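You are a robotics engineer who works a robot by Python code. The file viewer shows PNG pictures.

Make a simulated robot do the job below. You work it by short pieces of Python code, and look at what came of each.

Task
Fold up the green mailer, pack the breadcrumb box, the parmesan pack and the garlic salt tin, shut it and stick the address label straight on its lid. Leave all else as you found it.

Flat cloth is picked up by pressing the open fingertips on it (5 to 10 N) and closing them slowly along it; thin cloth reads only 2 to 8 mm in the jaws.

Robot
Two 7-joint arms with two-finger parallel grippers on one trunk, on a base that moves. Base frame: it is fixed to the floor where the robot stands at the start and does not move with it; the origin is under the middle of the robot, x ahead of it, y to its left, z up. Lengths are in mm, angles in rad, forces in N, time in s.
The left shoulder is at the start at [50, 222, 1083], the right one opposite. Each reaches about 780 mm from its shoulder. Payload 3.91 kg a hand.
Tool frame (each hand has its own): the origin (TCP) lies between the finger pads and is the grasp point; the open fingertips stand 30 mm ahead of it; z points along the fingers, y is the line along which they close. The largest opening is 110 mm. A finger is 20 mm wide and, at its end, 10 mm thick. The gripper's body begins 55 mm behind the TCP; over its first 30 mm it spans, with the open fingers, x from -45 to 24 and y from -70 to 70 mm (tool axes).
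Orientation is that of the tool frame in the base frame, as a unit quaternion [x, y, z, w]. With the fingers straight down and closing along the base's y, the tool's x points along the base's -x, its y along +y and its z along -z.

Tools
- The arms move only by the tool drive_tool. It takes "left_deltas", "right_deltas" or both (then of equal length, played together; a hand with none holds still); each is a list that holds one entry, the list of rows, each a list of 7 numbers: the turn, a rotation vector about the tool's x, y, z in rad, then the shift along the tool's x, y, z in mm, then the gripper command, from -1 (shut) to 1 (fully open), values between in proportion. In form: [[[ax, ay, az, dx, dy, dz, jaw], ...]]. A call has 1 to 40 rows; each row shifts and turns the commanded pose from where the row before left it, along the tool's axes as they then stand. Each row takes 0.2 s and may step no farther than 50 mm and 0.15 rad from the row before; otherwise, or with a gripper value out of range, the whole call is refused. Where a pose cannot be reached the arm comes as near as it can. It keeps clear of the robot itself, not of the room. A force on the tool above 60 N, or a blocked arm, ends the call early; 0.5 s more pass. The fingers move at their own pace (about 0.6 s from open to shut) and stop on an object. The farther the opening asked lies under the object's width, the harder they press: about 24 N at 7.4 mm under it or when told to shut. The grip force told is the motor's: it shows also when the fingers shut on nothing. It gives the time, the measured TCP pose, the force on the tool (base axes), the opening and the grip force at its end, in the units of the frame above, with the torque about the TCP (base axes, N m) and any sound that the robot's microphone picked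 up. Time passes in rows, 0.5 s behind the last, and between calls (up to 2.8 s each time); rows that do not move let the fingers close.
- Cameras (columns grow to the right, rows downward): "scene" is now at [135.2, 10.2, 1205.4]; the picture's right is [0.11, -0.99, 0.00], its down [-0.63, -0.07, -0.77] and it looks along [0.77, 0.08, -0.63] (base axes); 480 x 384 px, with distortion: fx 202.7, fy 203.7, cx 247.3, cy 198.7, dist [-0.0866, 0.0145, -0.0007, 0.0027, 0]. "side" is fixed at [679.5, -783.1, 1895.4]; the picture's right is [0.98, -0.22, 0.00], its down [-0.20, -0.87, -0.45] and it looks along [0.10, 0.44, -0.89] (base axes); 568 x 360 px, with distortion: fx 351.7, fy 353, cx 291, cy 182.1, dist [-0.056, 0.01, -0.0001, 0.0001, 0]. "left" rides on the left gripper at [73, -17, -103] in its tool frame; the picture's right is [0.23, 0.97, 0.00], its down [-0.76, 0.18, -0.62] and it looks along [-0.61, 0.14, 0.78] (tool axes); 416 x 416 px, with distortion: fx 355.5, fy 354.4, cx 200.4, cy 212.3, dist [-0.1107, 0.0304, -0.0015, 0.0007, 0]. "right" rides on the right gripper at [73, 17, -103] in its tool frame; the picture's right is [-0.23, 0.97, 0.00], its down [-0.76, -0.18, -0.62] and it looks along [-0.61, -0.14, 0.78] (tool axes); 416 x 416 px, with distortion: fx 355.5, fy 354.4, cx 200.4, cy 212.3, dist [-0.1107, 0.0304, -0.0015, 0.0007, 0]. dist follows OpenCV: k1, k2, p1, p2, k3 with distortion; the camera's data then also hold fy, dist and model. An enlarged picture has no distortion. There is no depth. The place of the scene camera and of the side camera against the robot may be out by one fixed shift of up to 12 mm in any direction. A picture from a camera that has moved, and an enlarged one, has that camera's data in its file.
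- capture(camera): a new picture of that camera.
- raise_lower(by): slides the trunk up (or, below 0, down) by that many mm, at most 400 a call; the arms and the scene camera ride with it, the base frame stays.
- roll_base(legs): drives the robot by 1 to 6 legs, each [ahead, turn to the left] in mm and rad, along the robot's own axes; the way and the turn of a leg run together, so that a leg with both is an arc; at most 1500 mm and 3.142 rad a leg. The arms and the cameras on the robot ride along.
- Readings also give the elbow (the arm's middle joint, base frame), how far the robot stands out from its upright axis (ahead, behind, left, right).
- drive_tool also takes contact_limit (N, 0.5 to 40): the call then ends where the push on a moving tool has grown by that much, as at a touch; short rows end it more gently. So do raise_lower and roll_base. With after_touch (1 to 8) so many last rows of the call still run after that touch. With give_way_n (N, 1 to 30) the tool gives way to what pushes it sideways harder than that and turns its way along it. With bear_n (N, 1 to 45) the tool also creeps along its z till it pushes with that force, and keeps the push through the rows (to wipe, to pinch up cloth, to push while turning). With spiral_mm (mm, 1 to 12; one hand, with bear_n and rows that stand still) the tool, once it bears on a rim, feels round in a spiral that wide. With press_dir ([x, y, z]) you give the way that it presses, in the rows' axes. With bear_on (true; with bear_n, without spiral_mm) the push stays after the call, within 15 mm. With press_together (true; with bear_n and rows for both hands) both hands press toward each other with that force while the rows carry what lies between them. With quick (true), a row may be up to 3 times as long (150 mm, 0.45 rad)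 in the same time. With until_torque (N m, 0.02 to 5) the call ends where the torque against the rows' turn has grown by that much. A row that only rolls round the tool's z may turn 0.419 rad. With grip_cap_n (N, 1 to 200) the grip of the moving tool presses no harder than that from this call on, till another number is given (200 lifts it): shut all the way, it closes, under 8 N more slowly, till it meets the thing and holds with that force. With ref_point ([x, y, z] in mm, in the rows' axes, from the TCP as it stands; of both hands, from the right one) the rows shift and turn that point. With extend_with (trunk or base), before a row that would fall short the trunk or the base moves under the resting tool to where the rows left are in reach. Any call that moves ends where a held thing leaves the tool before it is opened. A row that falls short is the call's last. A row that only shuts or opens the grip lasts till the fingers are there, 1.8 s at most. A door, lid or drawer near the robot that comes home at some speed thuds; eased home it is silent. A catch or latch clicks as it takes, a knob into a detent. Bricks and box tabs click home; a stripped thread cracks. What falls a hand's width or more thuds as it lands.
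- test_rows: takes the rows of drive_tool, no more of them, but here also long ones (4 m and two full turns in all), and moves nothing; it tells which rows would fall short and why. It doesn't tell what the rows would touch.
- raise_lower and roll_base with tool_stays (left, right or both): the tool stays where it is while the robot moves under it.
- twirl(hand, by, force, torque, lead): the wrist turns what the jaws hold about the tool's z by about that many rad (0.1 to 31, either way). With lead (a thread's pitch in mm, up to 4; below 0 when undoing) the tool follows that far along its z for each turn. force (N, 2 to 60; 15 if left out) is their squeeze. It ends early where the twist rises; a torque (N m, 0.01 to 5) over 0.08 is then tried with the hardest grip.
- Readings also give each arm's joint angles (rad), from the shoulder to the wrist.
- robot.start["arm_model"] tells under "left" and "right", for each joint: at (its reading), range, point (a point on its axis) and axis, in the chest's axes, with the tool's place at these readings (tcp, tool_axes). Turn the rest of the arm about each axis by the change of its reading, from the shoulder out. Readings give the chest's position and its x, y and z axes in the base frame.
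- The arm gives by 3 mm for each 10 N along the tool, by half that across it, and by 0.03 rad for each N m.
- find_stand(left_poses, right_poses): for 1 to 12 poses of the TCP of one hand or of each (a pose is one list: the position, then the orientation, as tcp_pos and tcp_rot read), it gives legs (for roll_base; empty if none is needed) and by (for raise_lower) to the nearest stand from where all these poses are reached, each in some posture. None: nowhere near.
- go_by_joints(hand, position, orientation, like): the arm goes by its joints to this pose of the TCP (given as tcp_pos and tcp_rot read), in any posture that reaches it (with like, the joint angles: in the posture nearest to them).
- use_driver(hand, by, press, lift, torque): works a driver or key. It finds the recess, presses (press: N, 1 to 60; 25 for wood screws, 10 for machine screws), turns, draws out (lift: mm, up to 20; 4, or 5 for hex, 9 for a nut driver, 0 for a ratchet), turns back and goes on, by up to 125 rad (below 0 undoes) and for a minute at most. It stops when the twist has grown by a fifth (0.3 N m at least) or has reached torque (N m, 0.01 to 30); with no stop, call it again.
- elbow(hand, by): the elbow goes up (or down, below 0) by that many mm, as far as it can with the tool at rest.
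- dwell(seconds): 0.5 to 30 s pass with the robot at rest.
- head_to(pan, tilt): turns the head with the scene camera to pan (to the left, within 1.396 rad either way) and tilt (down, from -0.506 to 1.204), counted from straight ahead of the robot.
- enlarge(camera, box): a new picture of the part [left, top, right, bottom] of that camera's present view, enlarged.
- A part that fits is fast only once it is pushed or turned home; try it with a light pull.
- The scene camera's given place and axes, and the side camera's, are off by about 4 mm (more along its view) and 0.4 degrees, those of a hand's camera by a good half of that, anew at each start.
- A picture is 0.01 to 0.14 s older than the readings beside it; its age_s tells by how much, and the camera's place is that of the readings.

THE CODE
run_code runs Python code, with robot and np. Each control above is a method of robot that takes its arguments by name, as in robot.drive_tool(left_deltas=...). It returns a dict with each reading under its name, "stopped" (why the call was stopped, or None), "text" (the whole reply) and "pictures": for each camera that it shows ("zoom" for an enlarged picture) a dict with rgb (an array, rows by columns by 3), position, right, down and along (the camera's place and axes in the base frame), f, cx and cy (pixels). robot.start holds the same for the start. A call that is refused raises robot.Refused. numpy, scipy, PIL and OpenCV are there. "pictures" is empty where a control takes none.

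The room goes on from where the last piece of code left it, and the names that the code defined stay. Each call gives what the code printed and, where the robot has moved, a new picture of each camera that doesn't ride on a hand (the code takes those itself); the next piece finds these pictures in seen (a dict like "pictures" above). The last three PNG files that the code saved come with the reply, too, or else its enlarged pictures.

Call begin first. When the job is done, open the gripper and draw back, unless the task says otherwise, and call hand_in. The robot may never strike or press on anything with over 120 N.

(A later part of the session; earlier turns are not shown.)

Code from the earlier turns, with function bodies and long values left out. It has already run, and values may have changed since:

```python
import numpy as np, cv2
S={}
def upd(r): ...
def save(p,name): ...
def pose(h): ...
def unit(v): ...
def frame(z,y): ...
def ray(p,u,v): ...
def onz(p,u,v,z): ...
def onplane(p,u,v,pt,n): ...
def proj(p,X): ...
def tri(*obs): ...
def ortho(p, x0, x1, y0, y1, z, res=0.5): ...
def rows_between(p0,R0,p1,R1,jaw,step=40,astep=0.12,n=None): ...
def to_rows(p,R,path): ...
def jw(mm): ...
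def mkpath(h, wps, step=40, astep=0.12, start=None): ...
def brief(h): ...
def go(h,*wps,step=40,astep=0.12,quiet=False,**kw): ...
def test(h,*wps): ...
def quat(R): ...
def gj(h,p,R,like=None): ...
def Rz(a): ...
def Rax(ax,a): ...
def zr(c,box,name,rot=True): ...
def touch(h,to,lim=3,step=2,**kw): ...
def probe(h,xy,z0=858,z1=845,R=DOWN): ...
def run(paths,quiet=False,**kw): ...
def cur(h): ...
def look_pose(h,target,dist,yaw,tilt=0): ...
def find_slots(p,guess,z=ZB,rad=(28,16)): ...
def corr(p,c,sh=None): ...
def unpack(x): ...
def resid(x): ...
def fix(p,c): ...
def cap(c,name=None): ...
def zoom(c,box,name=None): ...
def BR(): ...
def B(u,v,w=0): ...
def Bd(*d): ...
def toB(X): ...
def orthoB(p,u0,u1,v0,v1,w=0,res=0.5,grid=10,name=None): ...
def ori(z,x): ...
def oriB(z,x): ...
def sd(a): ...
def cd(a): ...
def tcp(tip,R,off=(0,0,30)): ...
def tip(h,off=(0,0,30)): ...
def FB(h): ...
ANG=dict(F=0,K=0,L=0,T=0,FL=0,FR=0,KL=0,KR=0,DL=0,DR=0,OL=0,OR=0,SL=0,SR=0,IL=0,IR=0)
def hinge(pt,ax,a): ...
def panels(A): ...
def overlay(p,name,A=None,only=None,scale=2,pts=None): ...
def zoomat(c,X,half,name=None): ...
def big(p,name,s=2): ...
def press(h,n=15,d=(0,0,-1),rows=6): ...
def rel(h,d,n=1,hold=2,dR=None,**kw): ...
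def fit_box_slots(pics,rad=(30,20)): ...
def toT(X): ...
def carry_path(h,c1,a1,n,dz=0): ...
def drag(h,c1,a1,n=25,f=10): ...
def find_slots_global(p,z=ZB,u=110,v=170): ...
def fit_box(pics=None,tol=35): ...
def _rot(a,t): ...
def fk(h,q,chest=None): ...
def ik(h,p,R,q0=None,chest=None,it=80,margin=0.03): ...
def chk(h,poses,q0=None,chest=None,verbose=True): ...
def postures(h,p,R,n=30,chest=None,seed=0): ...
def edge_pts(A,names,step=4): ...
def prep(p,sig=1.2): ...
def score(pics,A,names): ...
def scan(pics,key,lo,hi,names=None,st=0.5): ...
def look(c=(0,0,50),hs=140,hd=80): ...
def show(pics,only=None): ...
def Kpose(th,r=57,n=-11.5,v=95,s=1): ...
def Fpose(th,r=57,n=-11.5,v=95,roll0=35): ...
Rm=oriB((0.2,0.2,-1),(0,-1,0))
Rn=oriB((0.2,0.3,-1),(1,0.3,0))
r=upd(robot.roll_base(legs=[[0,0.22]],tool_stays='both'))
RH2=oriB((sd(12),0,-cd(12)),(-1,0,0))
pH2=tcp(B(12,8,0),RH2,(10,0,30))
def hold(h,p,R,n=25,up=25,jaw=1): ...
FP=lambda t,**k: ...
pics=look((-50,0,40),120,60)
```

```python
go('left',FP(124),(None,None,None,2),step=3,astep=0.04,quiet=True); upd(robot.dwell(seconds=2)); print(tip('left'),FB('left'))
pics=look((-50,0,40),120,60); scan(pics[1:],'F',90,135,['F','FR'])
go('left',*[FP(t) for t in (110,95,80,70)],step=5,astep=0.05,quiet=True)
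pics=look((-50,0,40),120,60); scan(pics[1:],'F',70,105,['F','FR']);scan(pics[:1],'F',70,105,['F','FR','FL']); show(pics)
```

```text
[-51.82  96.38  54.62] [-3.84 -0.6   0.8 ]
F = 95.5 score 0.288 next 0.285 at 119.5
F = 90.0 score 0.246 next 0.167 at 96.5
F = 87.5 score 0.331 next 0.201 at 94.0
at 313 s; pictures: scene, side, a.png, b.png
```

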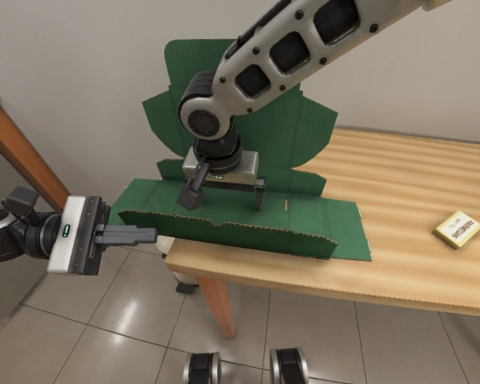

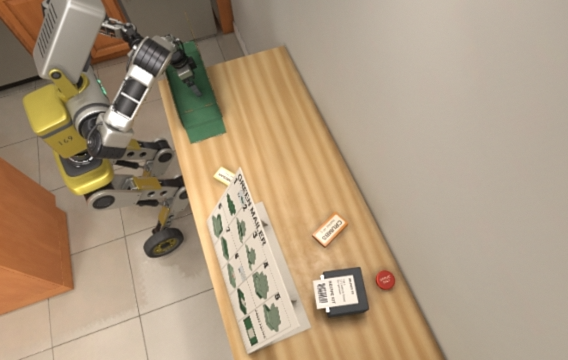

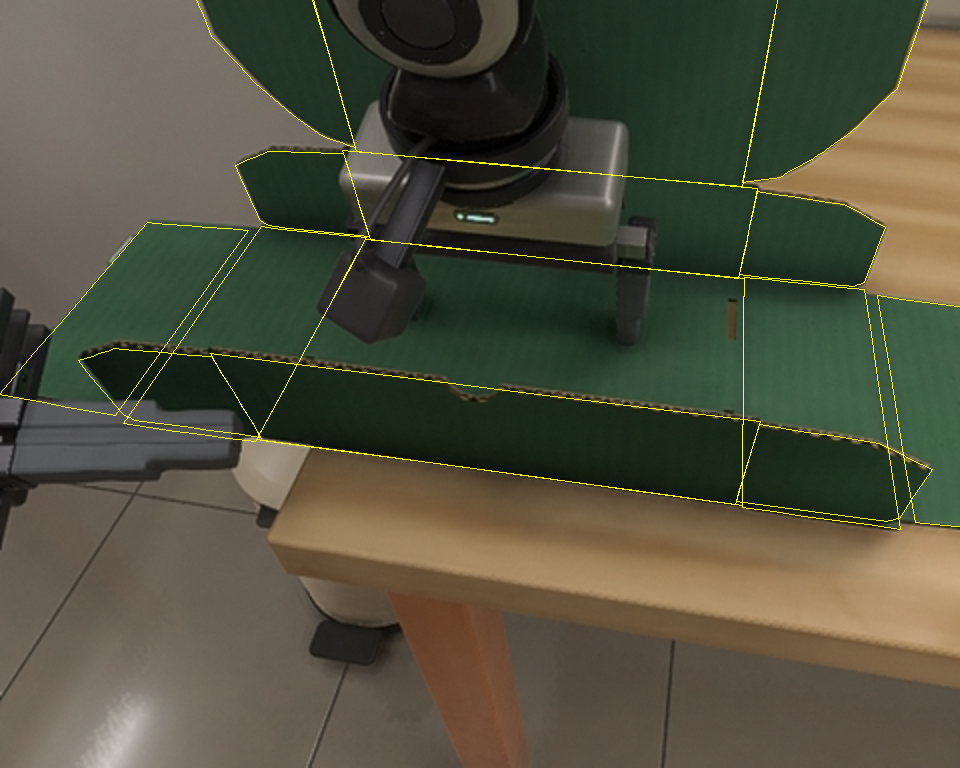

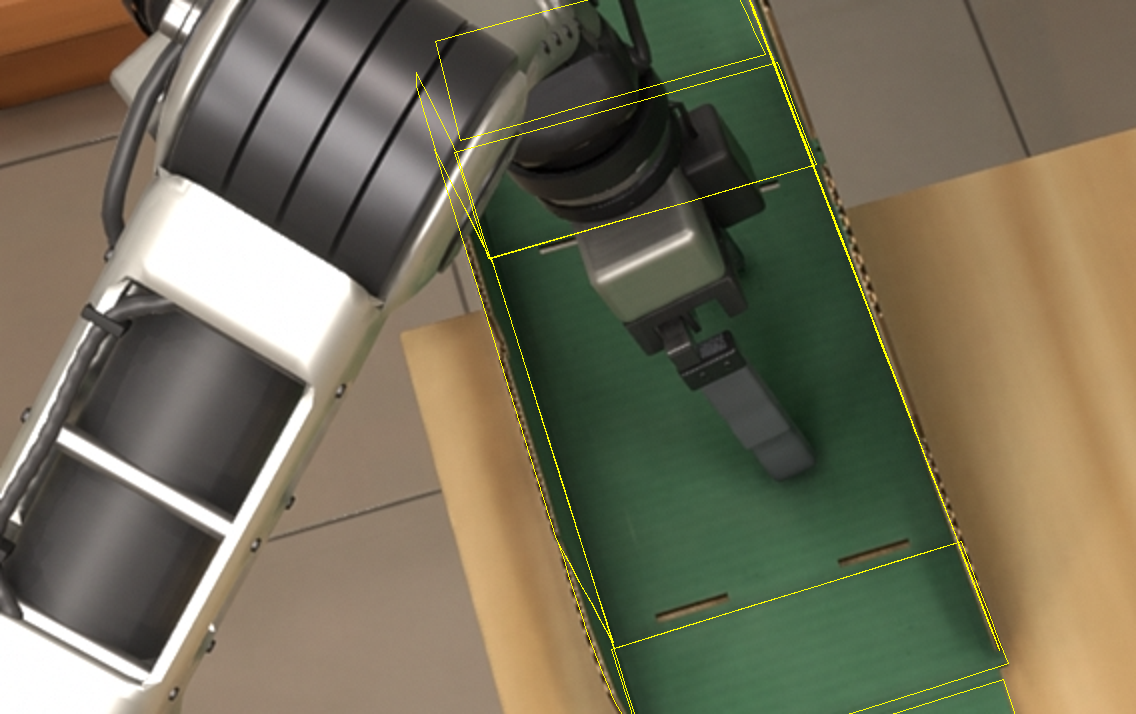

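```python
ANG['F']=89
FPTS=np.array([(a*10,b*10,30) for a in(1,-1) for b in(1,-1)]+[(a*10,b*15,0) for a in(1,-1) for b in(1,-1)],float)
def place(R,P,o,gap=0):
    # fingertip centre slides along o so that the finger just touches the plane through P (mid-plane of the board) with outward normal o
    q=(FPTS-[0,0,30])@R.T; d=-(q@o).min()
    return tcp(P+o*(1.5+d+gap),R),R
def Epose(th,fb,sl,r=48,w=36,gap=0,tilt=55):
    # fb: +1 back, -1 front ; sl: +1 left, -1 right
    e=np.array([-fb*sd(th),sl*cd(th),0]); o=np.array([fb*cd(th),sl*sd(th),0])
    yaw=np.interp(th,[0,50,120],[-5,0,28]) if fb>0 else np.interp(th,[0,120],[12,0])
    az=np.array([sd(yaw),-sl*cd(yaw),0]); R=oriB(az*sd(tilt)+np.array([0,0,-cd(tilt)]),(0,0,1))
    P=B(*(np.array([fb*73.7,sl*112,w])+e*r))
    return place(R,P,Bd(*o),gap)
def lift(h,dz=30,d=(0,0,0)):
    p,R=pose(h); go(h,(p+[0,0,dz]+Bd(*d),R),step=15,quiet=True)
lift('right',25)
pH2=tcp(B(5,-28,0),RH2,(10,0,30)); hold('right',pH2,RH2,18)
p,R=Epose(0,-1,1,gap=12)
test('left',(p+Bd(-10,10,20),R),(p,R),*[Epose(t,-1,1) for t in (0,30,60,90,122)])
go('left',FP(70,v=140),(p+Bd(-10,10,20),R),(p,R),step=15,astep=0.08); print(tip('left'))
go('left',*[Epose(t,-1,1) for t in range(0,121,10)],Epose(121,-1,1),(None,None,None,4),step=5,astep=0.05); print(tip('left'),FB('left'))
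pics=look((-20,80,40),100,50); scan(pics,'FL',90,140); overlay(pics[0],'c.png')
go('left',*[Epose(t,-1,1) for t in (105,90,75,65)],step=6,astep=0.05,quiet=True)
pics=look((-20,80,40),100,50); scan(pics,'FL',60,120); show(pics)
```

```text
>> stopped in row 8 (right hand): the force on the tool changed by as much as was asked; the commanded pose now lies on the row's line, as far along as the tool got
  right: p=[508.  208.3 854.1] z=[ 0.2   0.03 -0.98] y=[-0.15  0.99  0.  ] F=[-0.9 -0.3 17.7] open=109.8 grip=0.1
  torque [-0.17, 0.1, 0.02] tip [ 16.86 -27.61   1.44]
8 rows: every row is in reach
  left: p=[362.5 398.9 876.7] z=[ 0.3  -0.76 -0.57] y=[-0.93 -0.36  0.  ] F=[0.4 0.8 0.9] open=0.0 grip=18.9
[-97.66 159.55  36.24]
  left: p=[446.3 350.  876. ] z=[ 0.12 -0.81 -0.58] y=[-0.99 -0.15 -0.  ] F=[-0.4  1.6  0.1] open=0.0 grip=18.9
[-28.02  97.54  35.44] [-0.14  1.64  0.1 ]
FL = 126.0 score 0.267 next 0.235 at 119.5
FL = 85.5 score 0.260 next 0.246 at 77.5
at 331 s; pictures: scene, side, c.png, a.png, b.png
```

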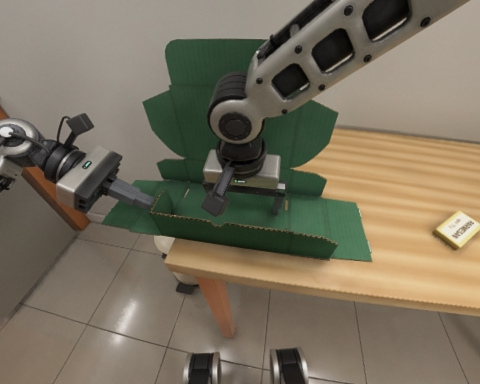

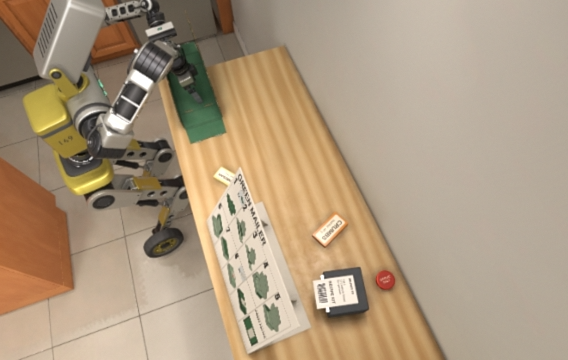

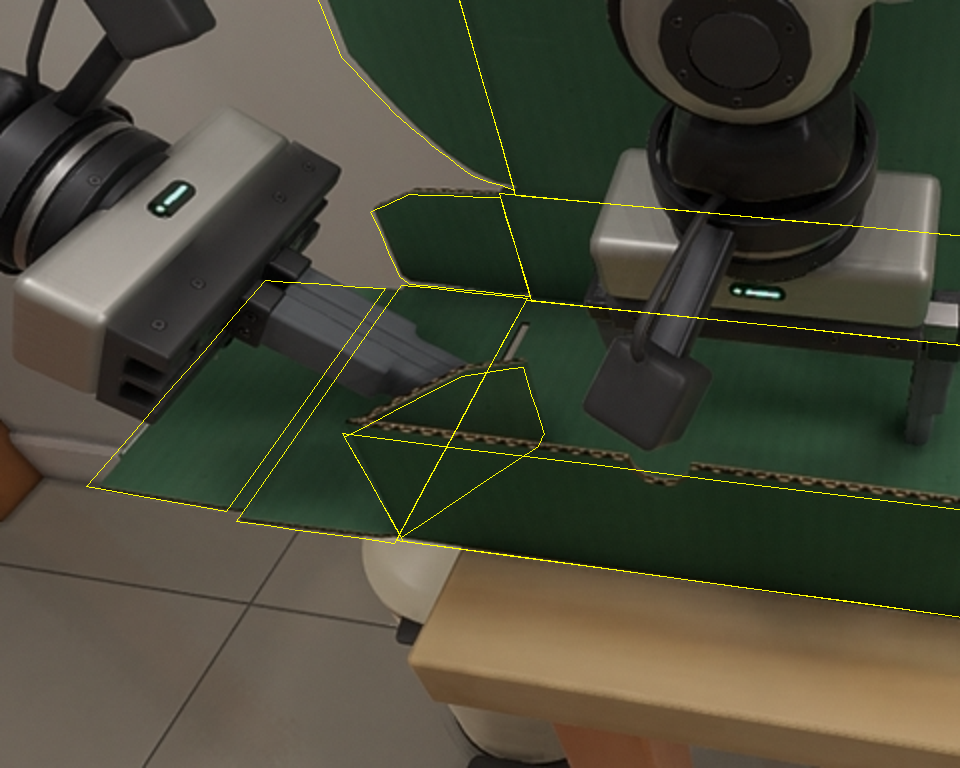

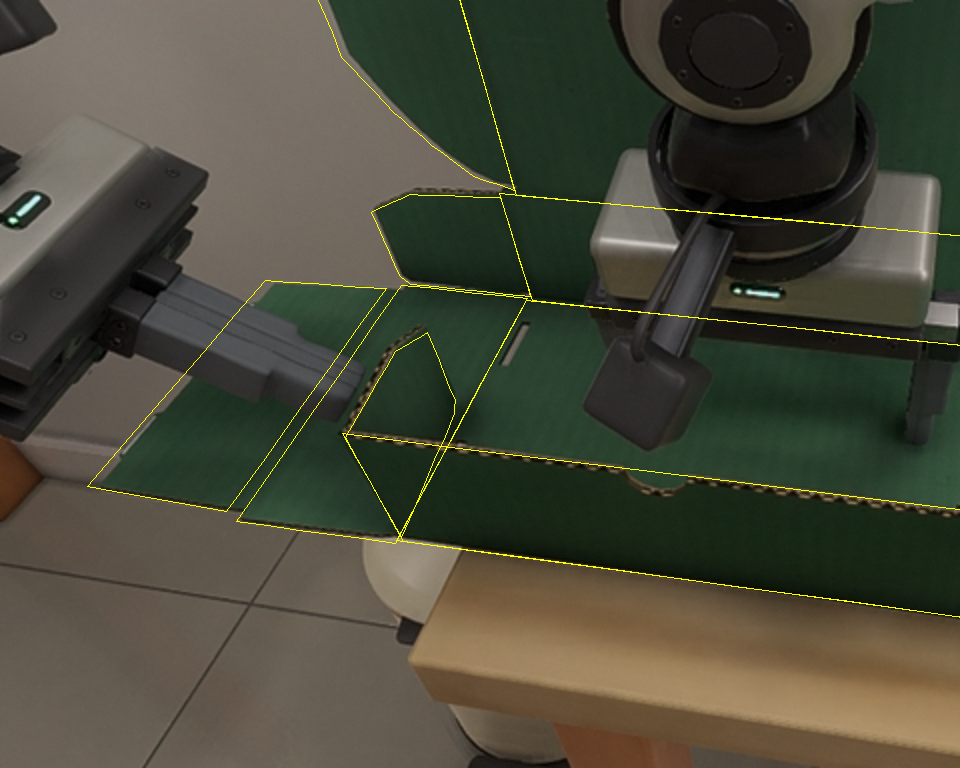

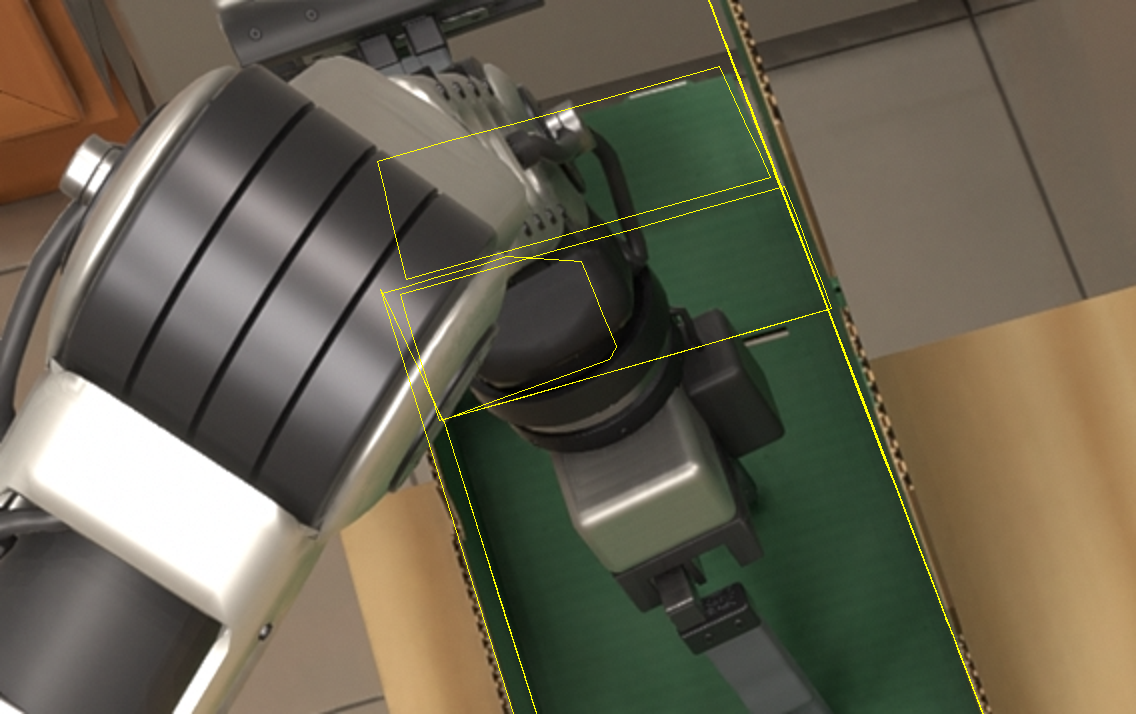

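```python
ANG['FL']=84
def ear(h,fb,sl,thmax=123,key=None):
    p,R=Epose(0,fb,sl,gap=12); p0,R0=pose(h); t=tip(h)
    out=toB(p0); out[1]=sl*235; out[2]=max(out[2],60)
    o2=toB(p); o2[1]=sl*235; o2[2]=60
    pre=[(B(*out),R0),(B(*o2),R),(p,R)]
    test(h,*pre,*[Epose(t,fb,sl) for t in (0,30,60,90,thmax)])
    go(h,*pre,step=18,astep=0.08); print(tip(h))
    r=go(h,*[Epose(t,fb,sl) for t in range(0,int(thmax),10)],Epose(thmax,fb,sl),(None,None,None,4),step=5,astep=0.05,contact_limit=8); print(tip(h),FB(h))
    pics=look((fb*20,sl*80,40),100,50); overlay(pics[0],'c.png')
    go(h,*[Epose(t,fb,sl) for t in (105,90,75,65)],step=6,astep=0.05,quiet=True)
    pics=look((fb*20,sl*80,40),100,50); scan(pics,key,60,120); show(pics)
ear('left',1,1,123,'KL')
```

```text
8 rows: every row is in reach
  left: p=[565.  429.2 875.8] z=[ 0.06 -0.82 -0.57] y=[-1.   -0.07  0.  ] F=[-0.8  0.3 -0.2] open=0.0 grip=18.8
     err [-0.31 -3.02 -0.71] 0.006
[ 99.69 156.98  35.42]
  >> stopped in row 25 (left hand): the force on the tool changed by as much as was asked; the commanded pose now lies on the row's line, as far along as the tool got
  left: p=[492.  395.3 877.6] z=[ 0.31 -0.76 -0.57] y=[-0.93 -0.38 -0.01] F=[0.2 2.3 2.4] open=0.0 grip=19.0
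     err [-0.31 45.78  1.09] 0.262
[ 30.06 135.6   37.21] [0.56 2.24 2.4 ]
KL = 66.5 score 0.557 next 0.451 at 60.0
at 343 s; pictures: scene, side, c.png, a.png, b.png
```

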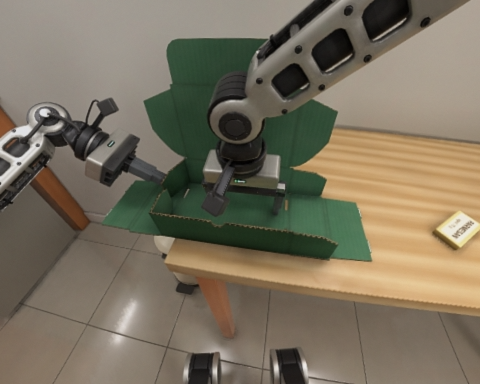

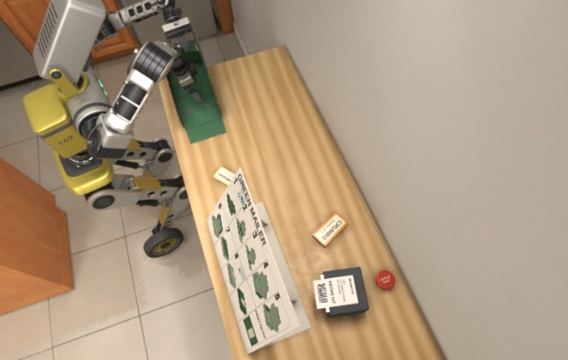

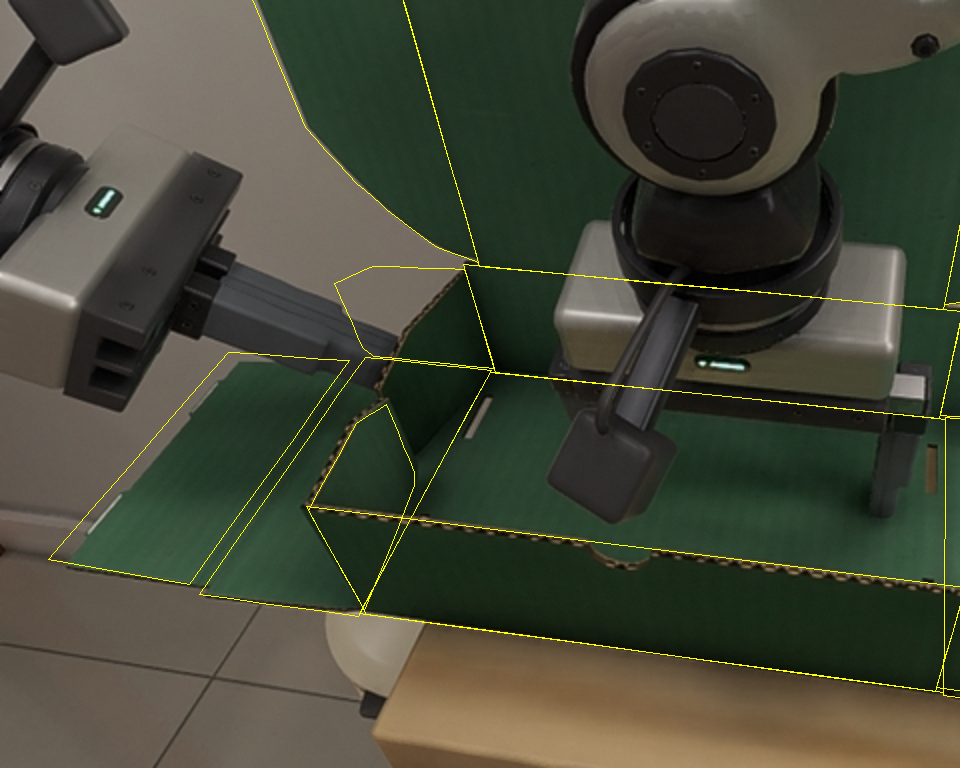

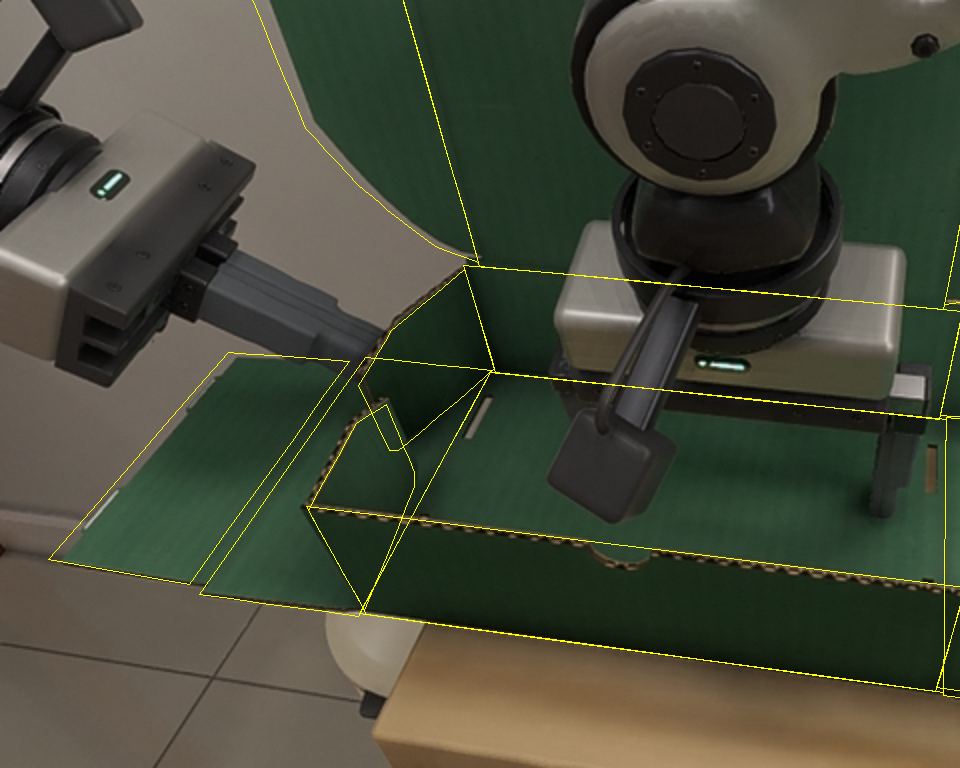

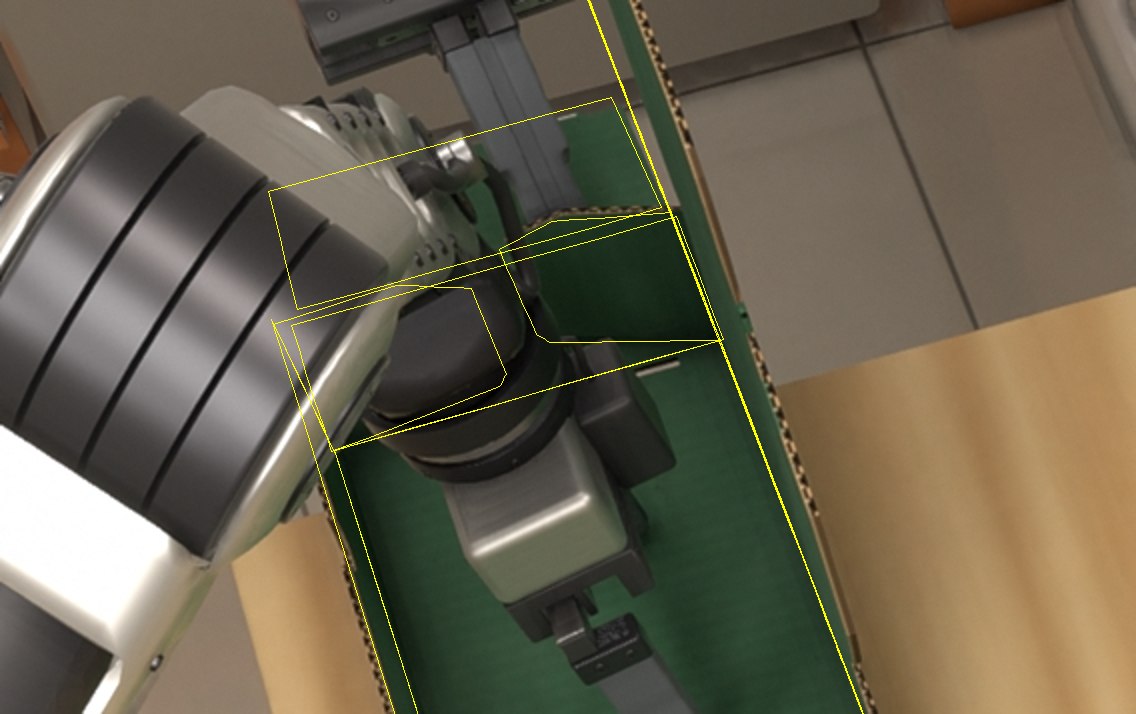

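```python
go('left',*[Epose(t,1,1) for t in (55,45,38)],step=6,astep=0.05,quiet=True)
pics=look((20,80,40),100,50); scan(pics,'KL',30,120); scan(pics,'OL',-20,10,['OL','IL']);scan(pics,'K',80,100,['DL']); show(pics)
```

```text
KL = 65.0 score 0.560 next 0.478 at 58.5
OL = -1.5 score 0.380 next 0.195 at 5.0
K = 90.0 score 0.365 next 0.123 at 83.5
at 344 s; pictures: scene, side, a.png, b.png
```

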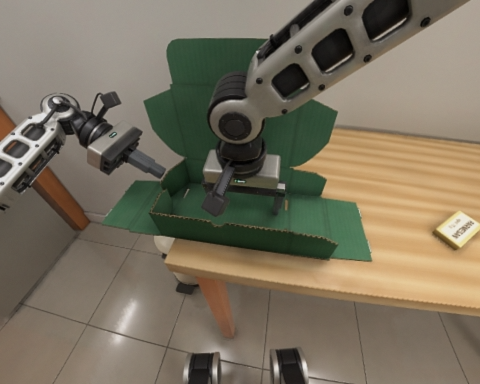

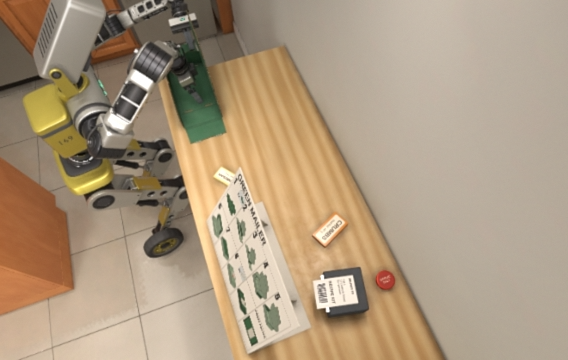

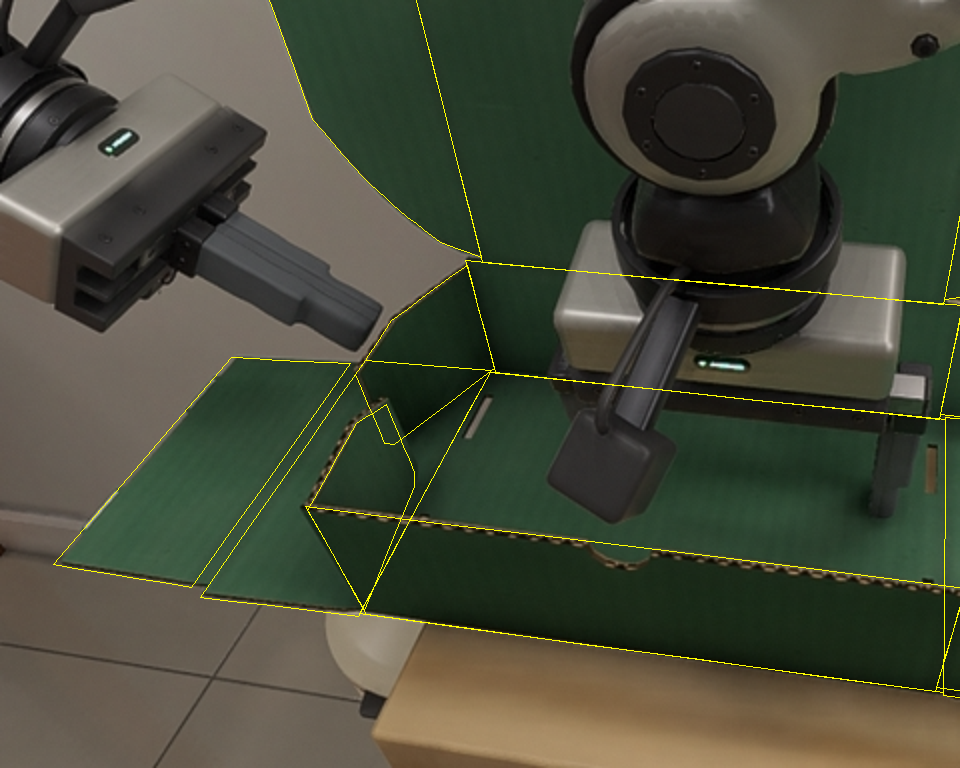

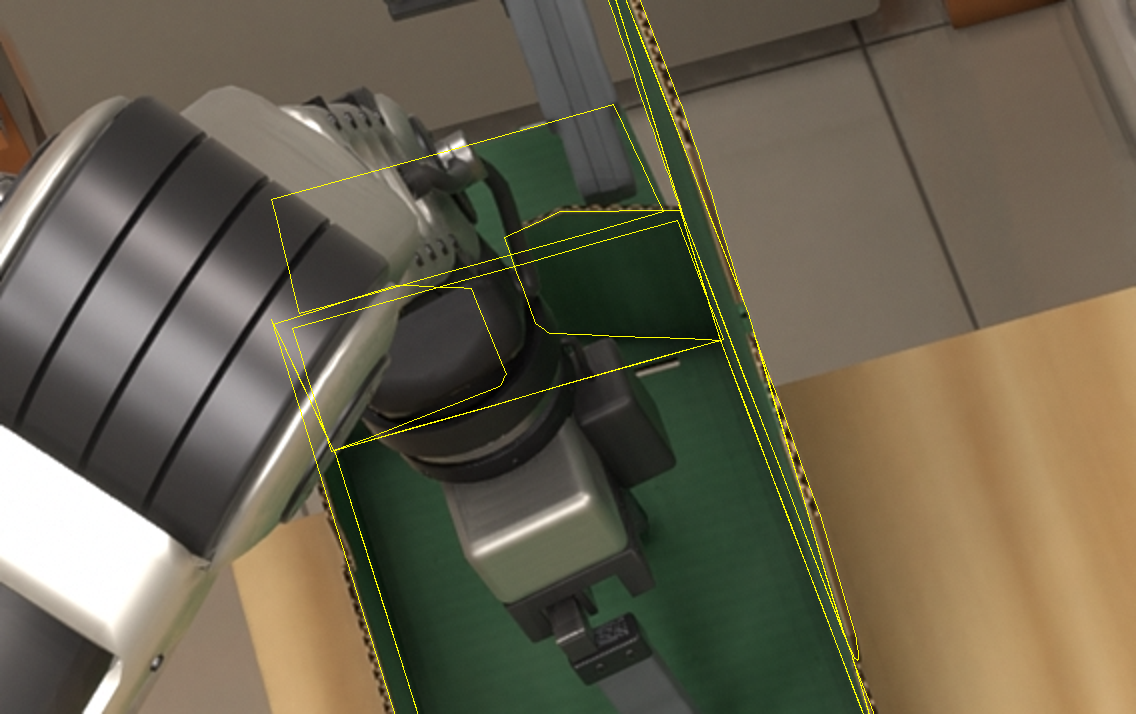

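```python
def Esweep(fb,sl,t0,t1,r0=56,r1=45,w0=26,w1=42):
    ths=np.r_[np.arange(t0,t1,8),t1]
    return [Epose(t,fb,sl,r=r0+(r1-r0)*(t-t0)/(t1-t0),w=w0+(w1-w0)*(t-t0)/(t1-t0)) for t in ths]
sw=Esweep(1,1,55,123)
go('left',sw[0],step=8,quiet=True)
r=go('left',*sw[1:],(None,None,None,4),step=5,astep=0.05,contact_limit=8); print(tip('left'),FB('left'))
pics=look((20,80,40),100,50); overlay(pics[0],'c.png')
if not r['stopped']:
    go('left',*[Epose(t,1,1,r=45,w=42) for t in (105,90,75,65)],step=6,astep=0.05,quiet=True)
    pics=look((20,80,40),100,50); scan(pics,'KL',60,120); show(pics)
```

```text
left: p=[492.8 353.7 881.5] z=[ 0.49 -0.65 -0.57] y=[-0.8 -0.6  0. ] F=[-0.7  0.4 -0.7] open=0.0 grip=19.2
     err [-1.74  2.17 -1.01] 0.004
[30.16 96.68 41.  ] [-0.63  0.51 -0.7 ]
KL = 70.5 score 0.518 next 0.435 at 64.0
at 352 s; pictures: scene, side, c.png, a.png, b.png
```

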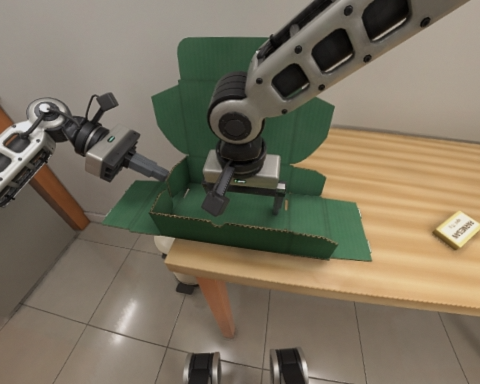

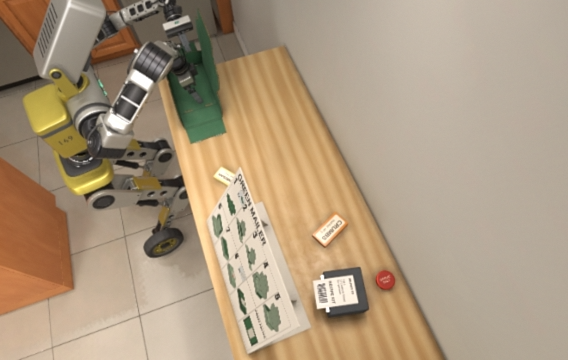

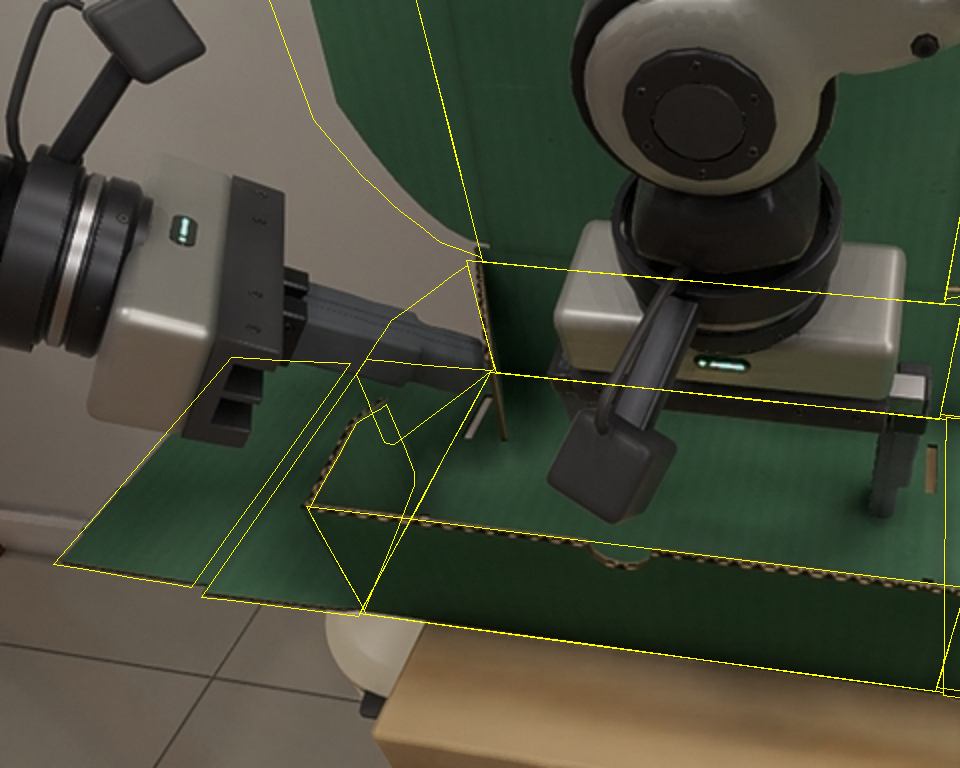

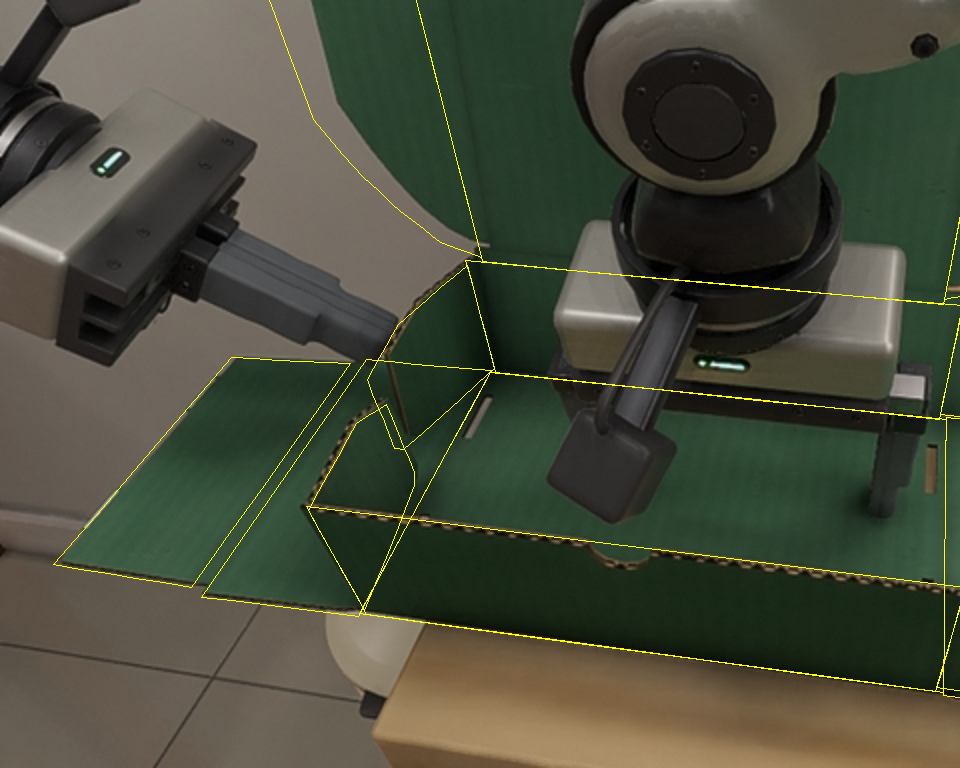

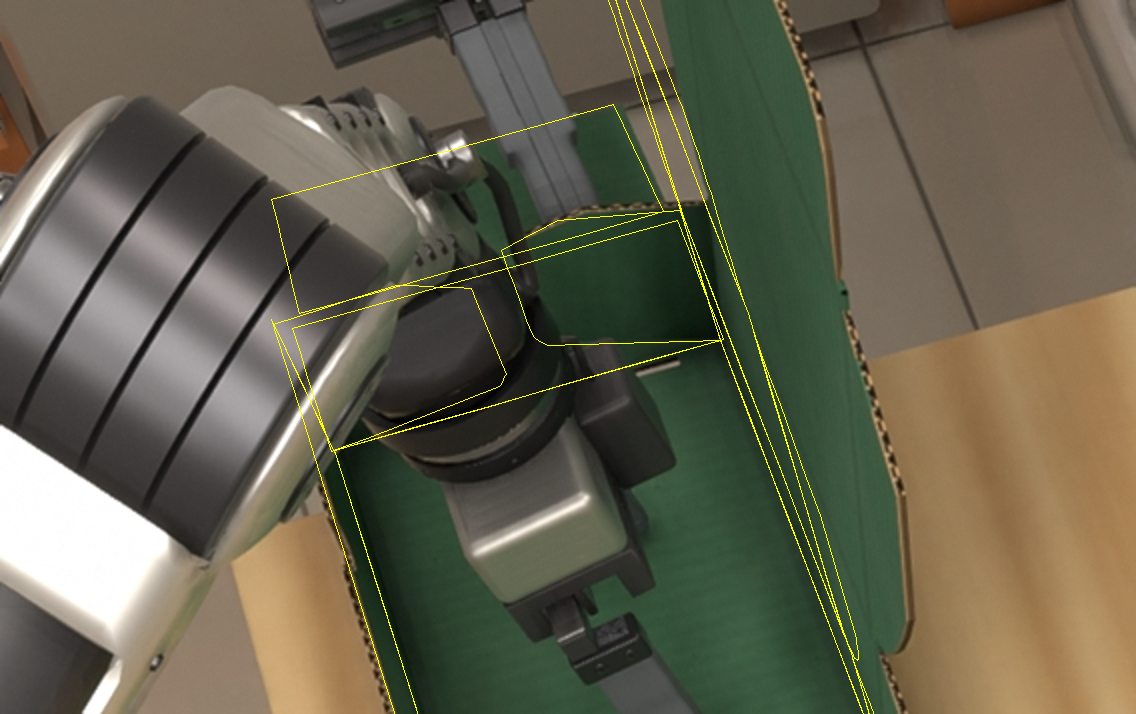

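```python
p,R=pose('left'); go('left',(p+Bd(0,35,5),R),(p+Bd(-20,70,20),R),step=10,quiet=True)
pics=look((20,80,60),130,60); scan(pics,'K',70,100,['DL','DR','T']); scan(pics,'KL',50,120); scan(pics,'F',80,100,['F','FR']); scan(pics,'FL',60,110); show(pics)
```

```text
K = 82.5 score 0.327 next 0.122 at 76.0
KL = 77.0 score 0.632 next 0.475 at 70.5
F = 90.0 score 0.409 next 0.224 at 97.0
FL = 85.0 score 0.288 next 0.252 at 77.0
at 355 s; pictures: scene, side, a.png, b.png
```

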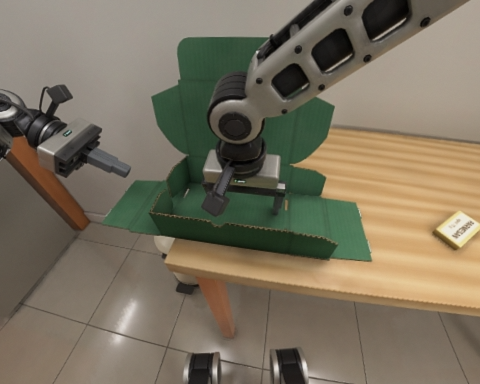

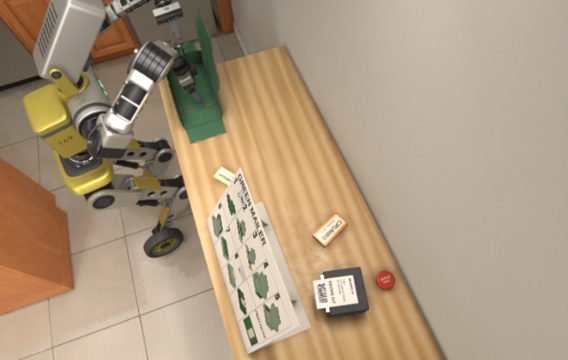

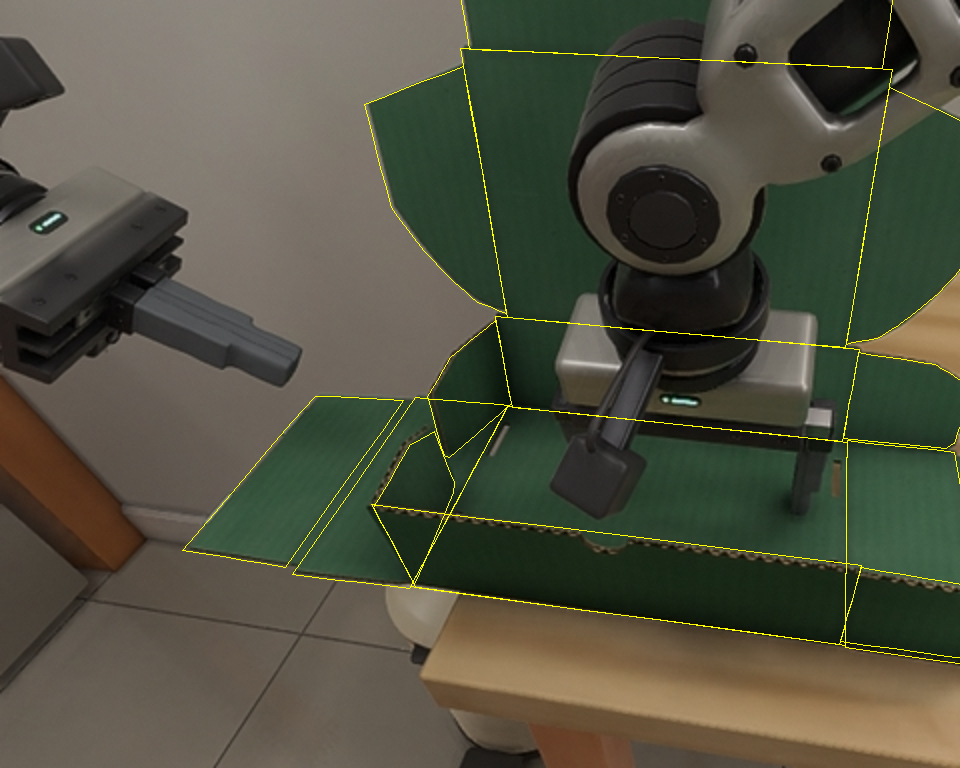

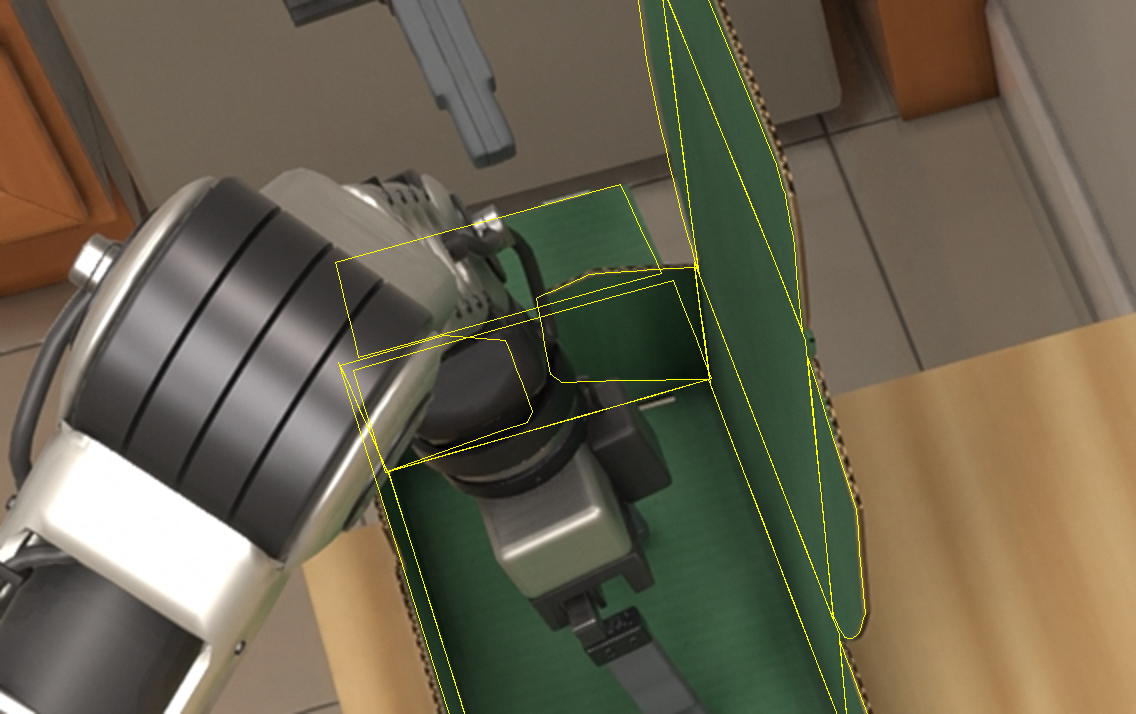

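```python
Rk=oriB((-0.1,-sd(72),-cd(72)),(0,0,1))
def Knudge(th,gap=0,v=98): return place(Rk,B(73.7+45*cd(th),v,45*sd(th)),Bd(sd(th),0,-cd(th)),gap)
pre=[(tcp(B(60,205,55),Rk),Rk),(tcp(B(105,195,50),Rk),Rk),Knudge(82,10)]
test('left',*pre)
go('left',*pre,step=15,astep=0.08); print(tip('left'))
for th in (84,87,90):
    go('left',Knudge(th),(None,None,None,2),step=2,quiet=True); print(tip('left'),FB('left'))
    pics=look((60,0,150),200,80); scan(pics,'K',70,100,['DL','DR','T'])
    if ANG['K']>=87: break
go('left',Knudge(82,10),(tcp(B(105,195,50),Rk),Rk),step=10,quiet=True)
pics=look((60,0,100),200,80); scan(pics,'K',70,100,['DL','DR','T']); show(pics)
```

```text
3 rows: every row is in reach
  left: p=[580.9 376.4 874.2] z=[ 0.05 -0.95 -0.31] y=[-1.   -0.05 -0.  ] F=[ 0.2 -0.1 -0.1] open=0.0 grip=19.2
[106.27  98.55  41.54]
[93.93 98.6  42.14] [-0.21 -0.68 -0.5 ]
K = 83.0 score 0.600 next 0.292 at 76.5
[90.07 96.5  46.47] [-0.59  0.09  0.7 ]
K = 87.5 score 0.580 next 0.280 at 81.0
K = 87.5 score 0.562 next 0.286 at 81.0
at 365 s; pictures: scene, side, a.png, b.png
```

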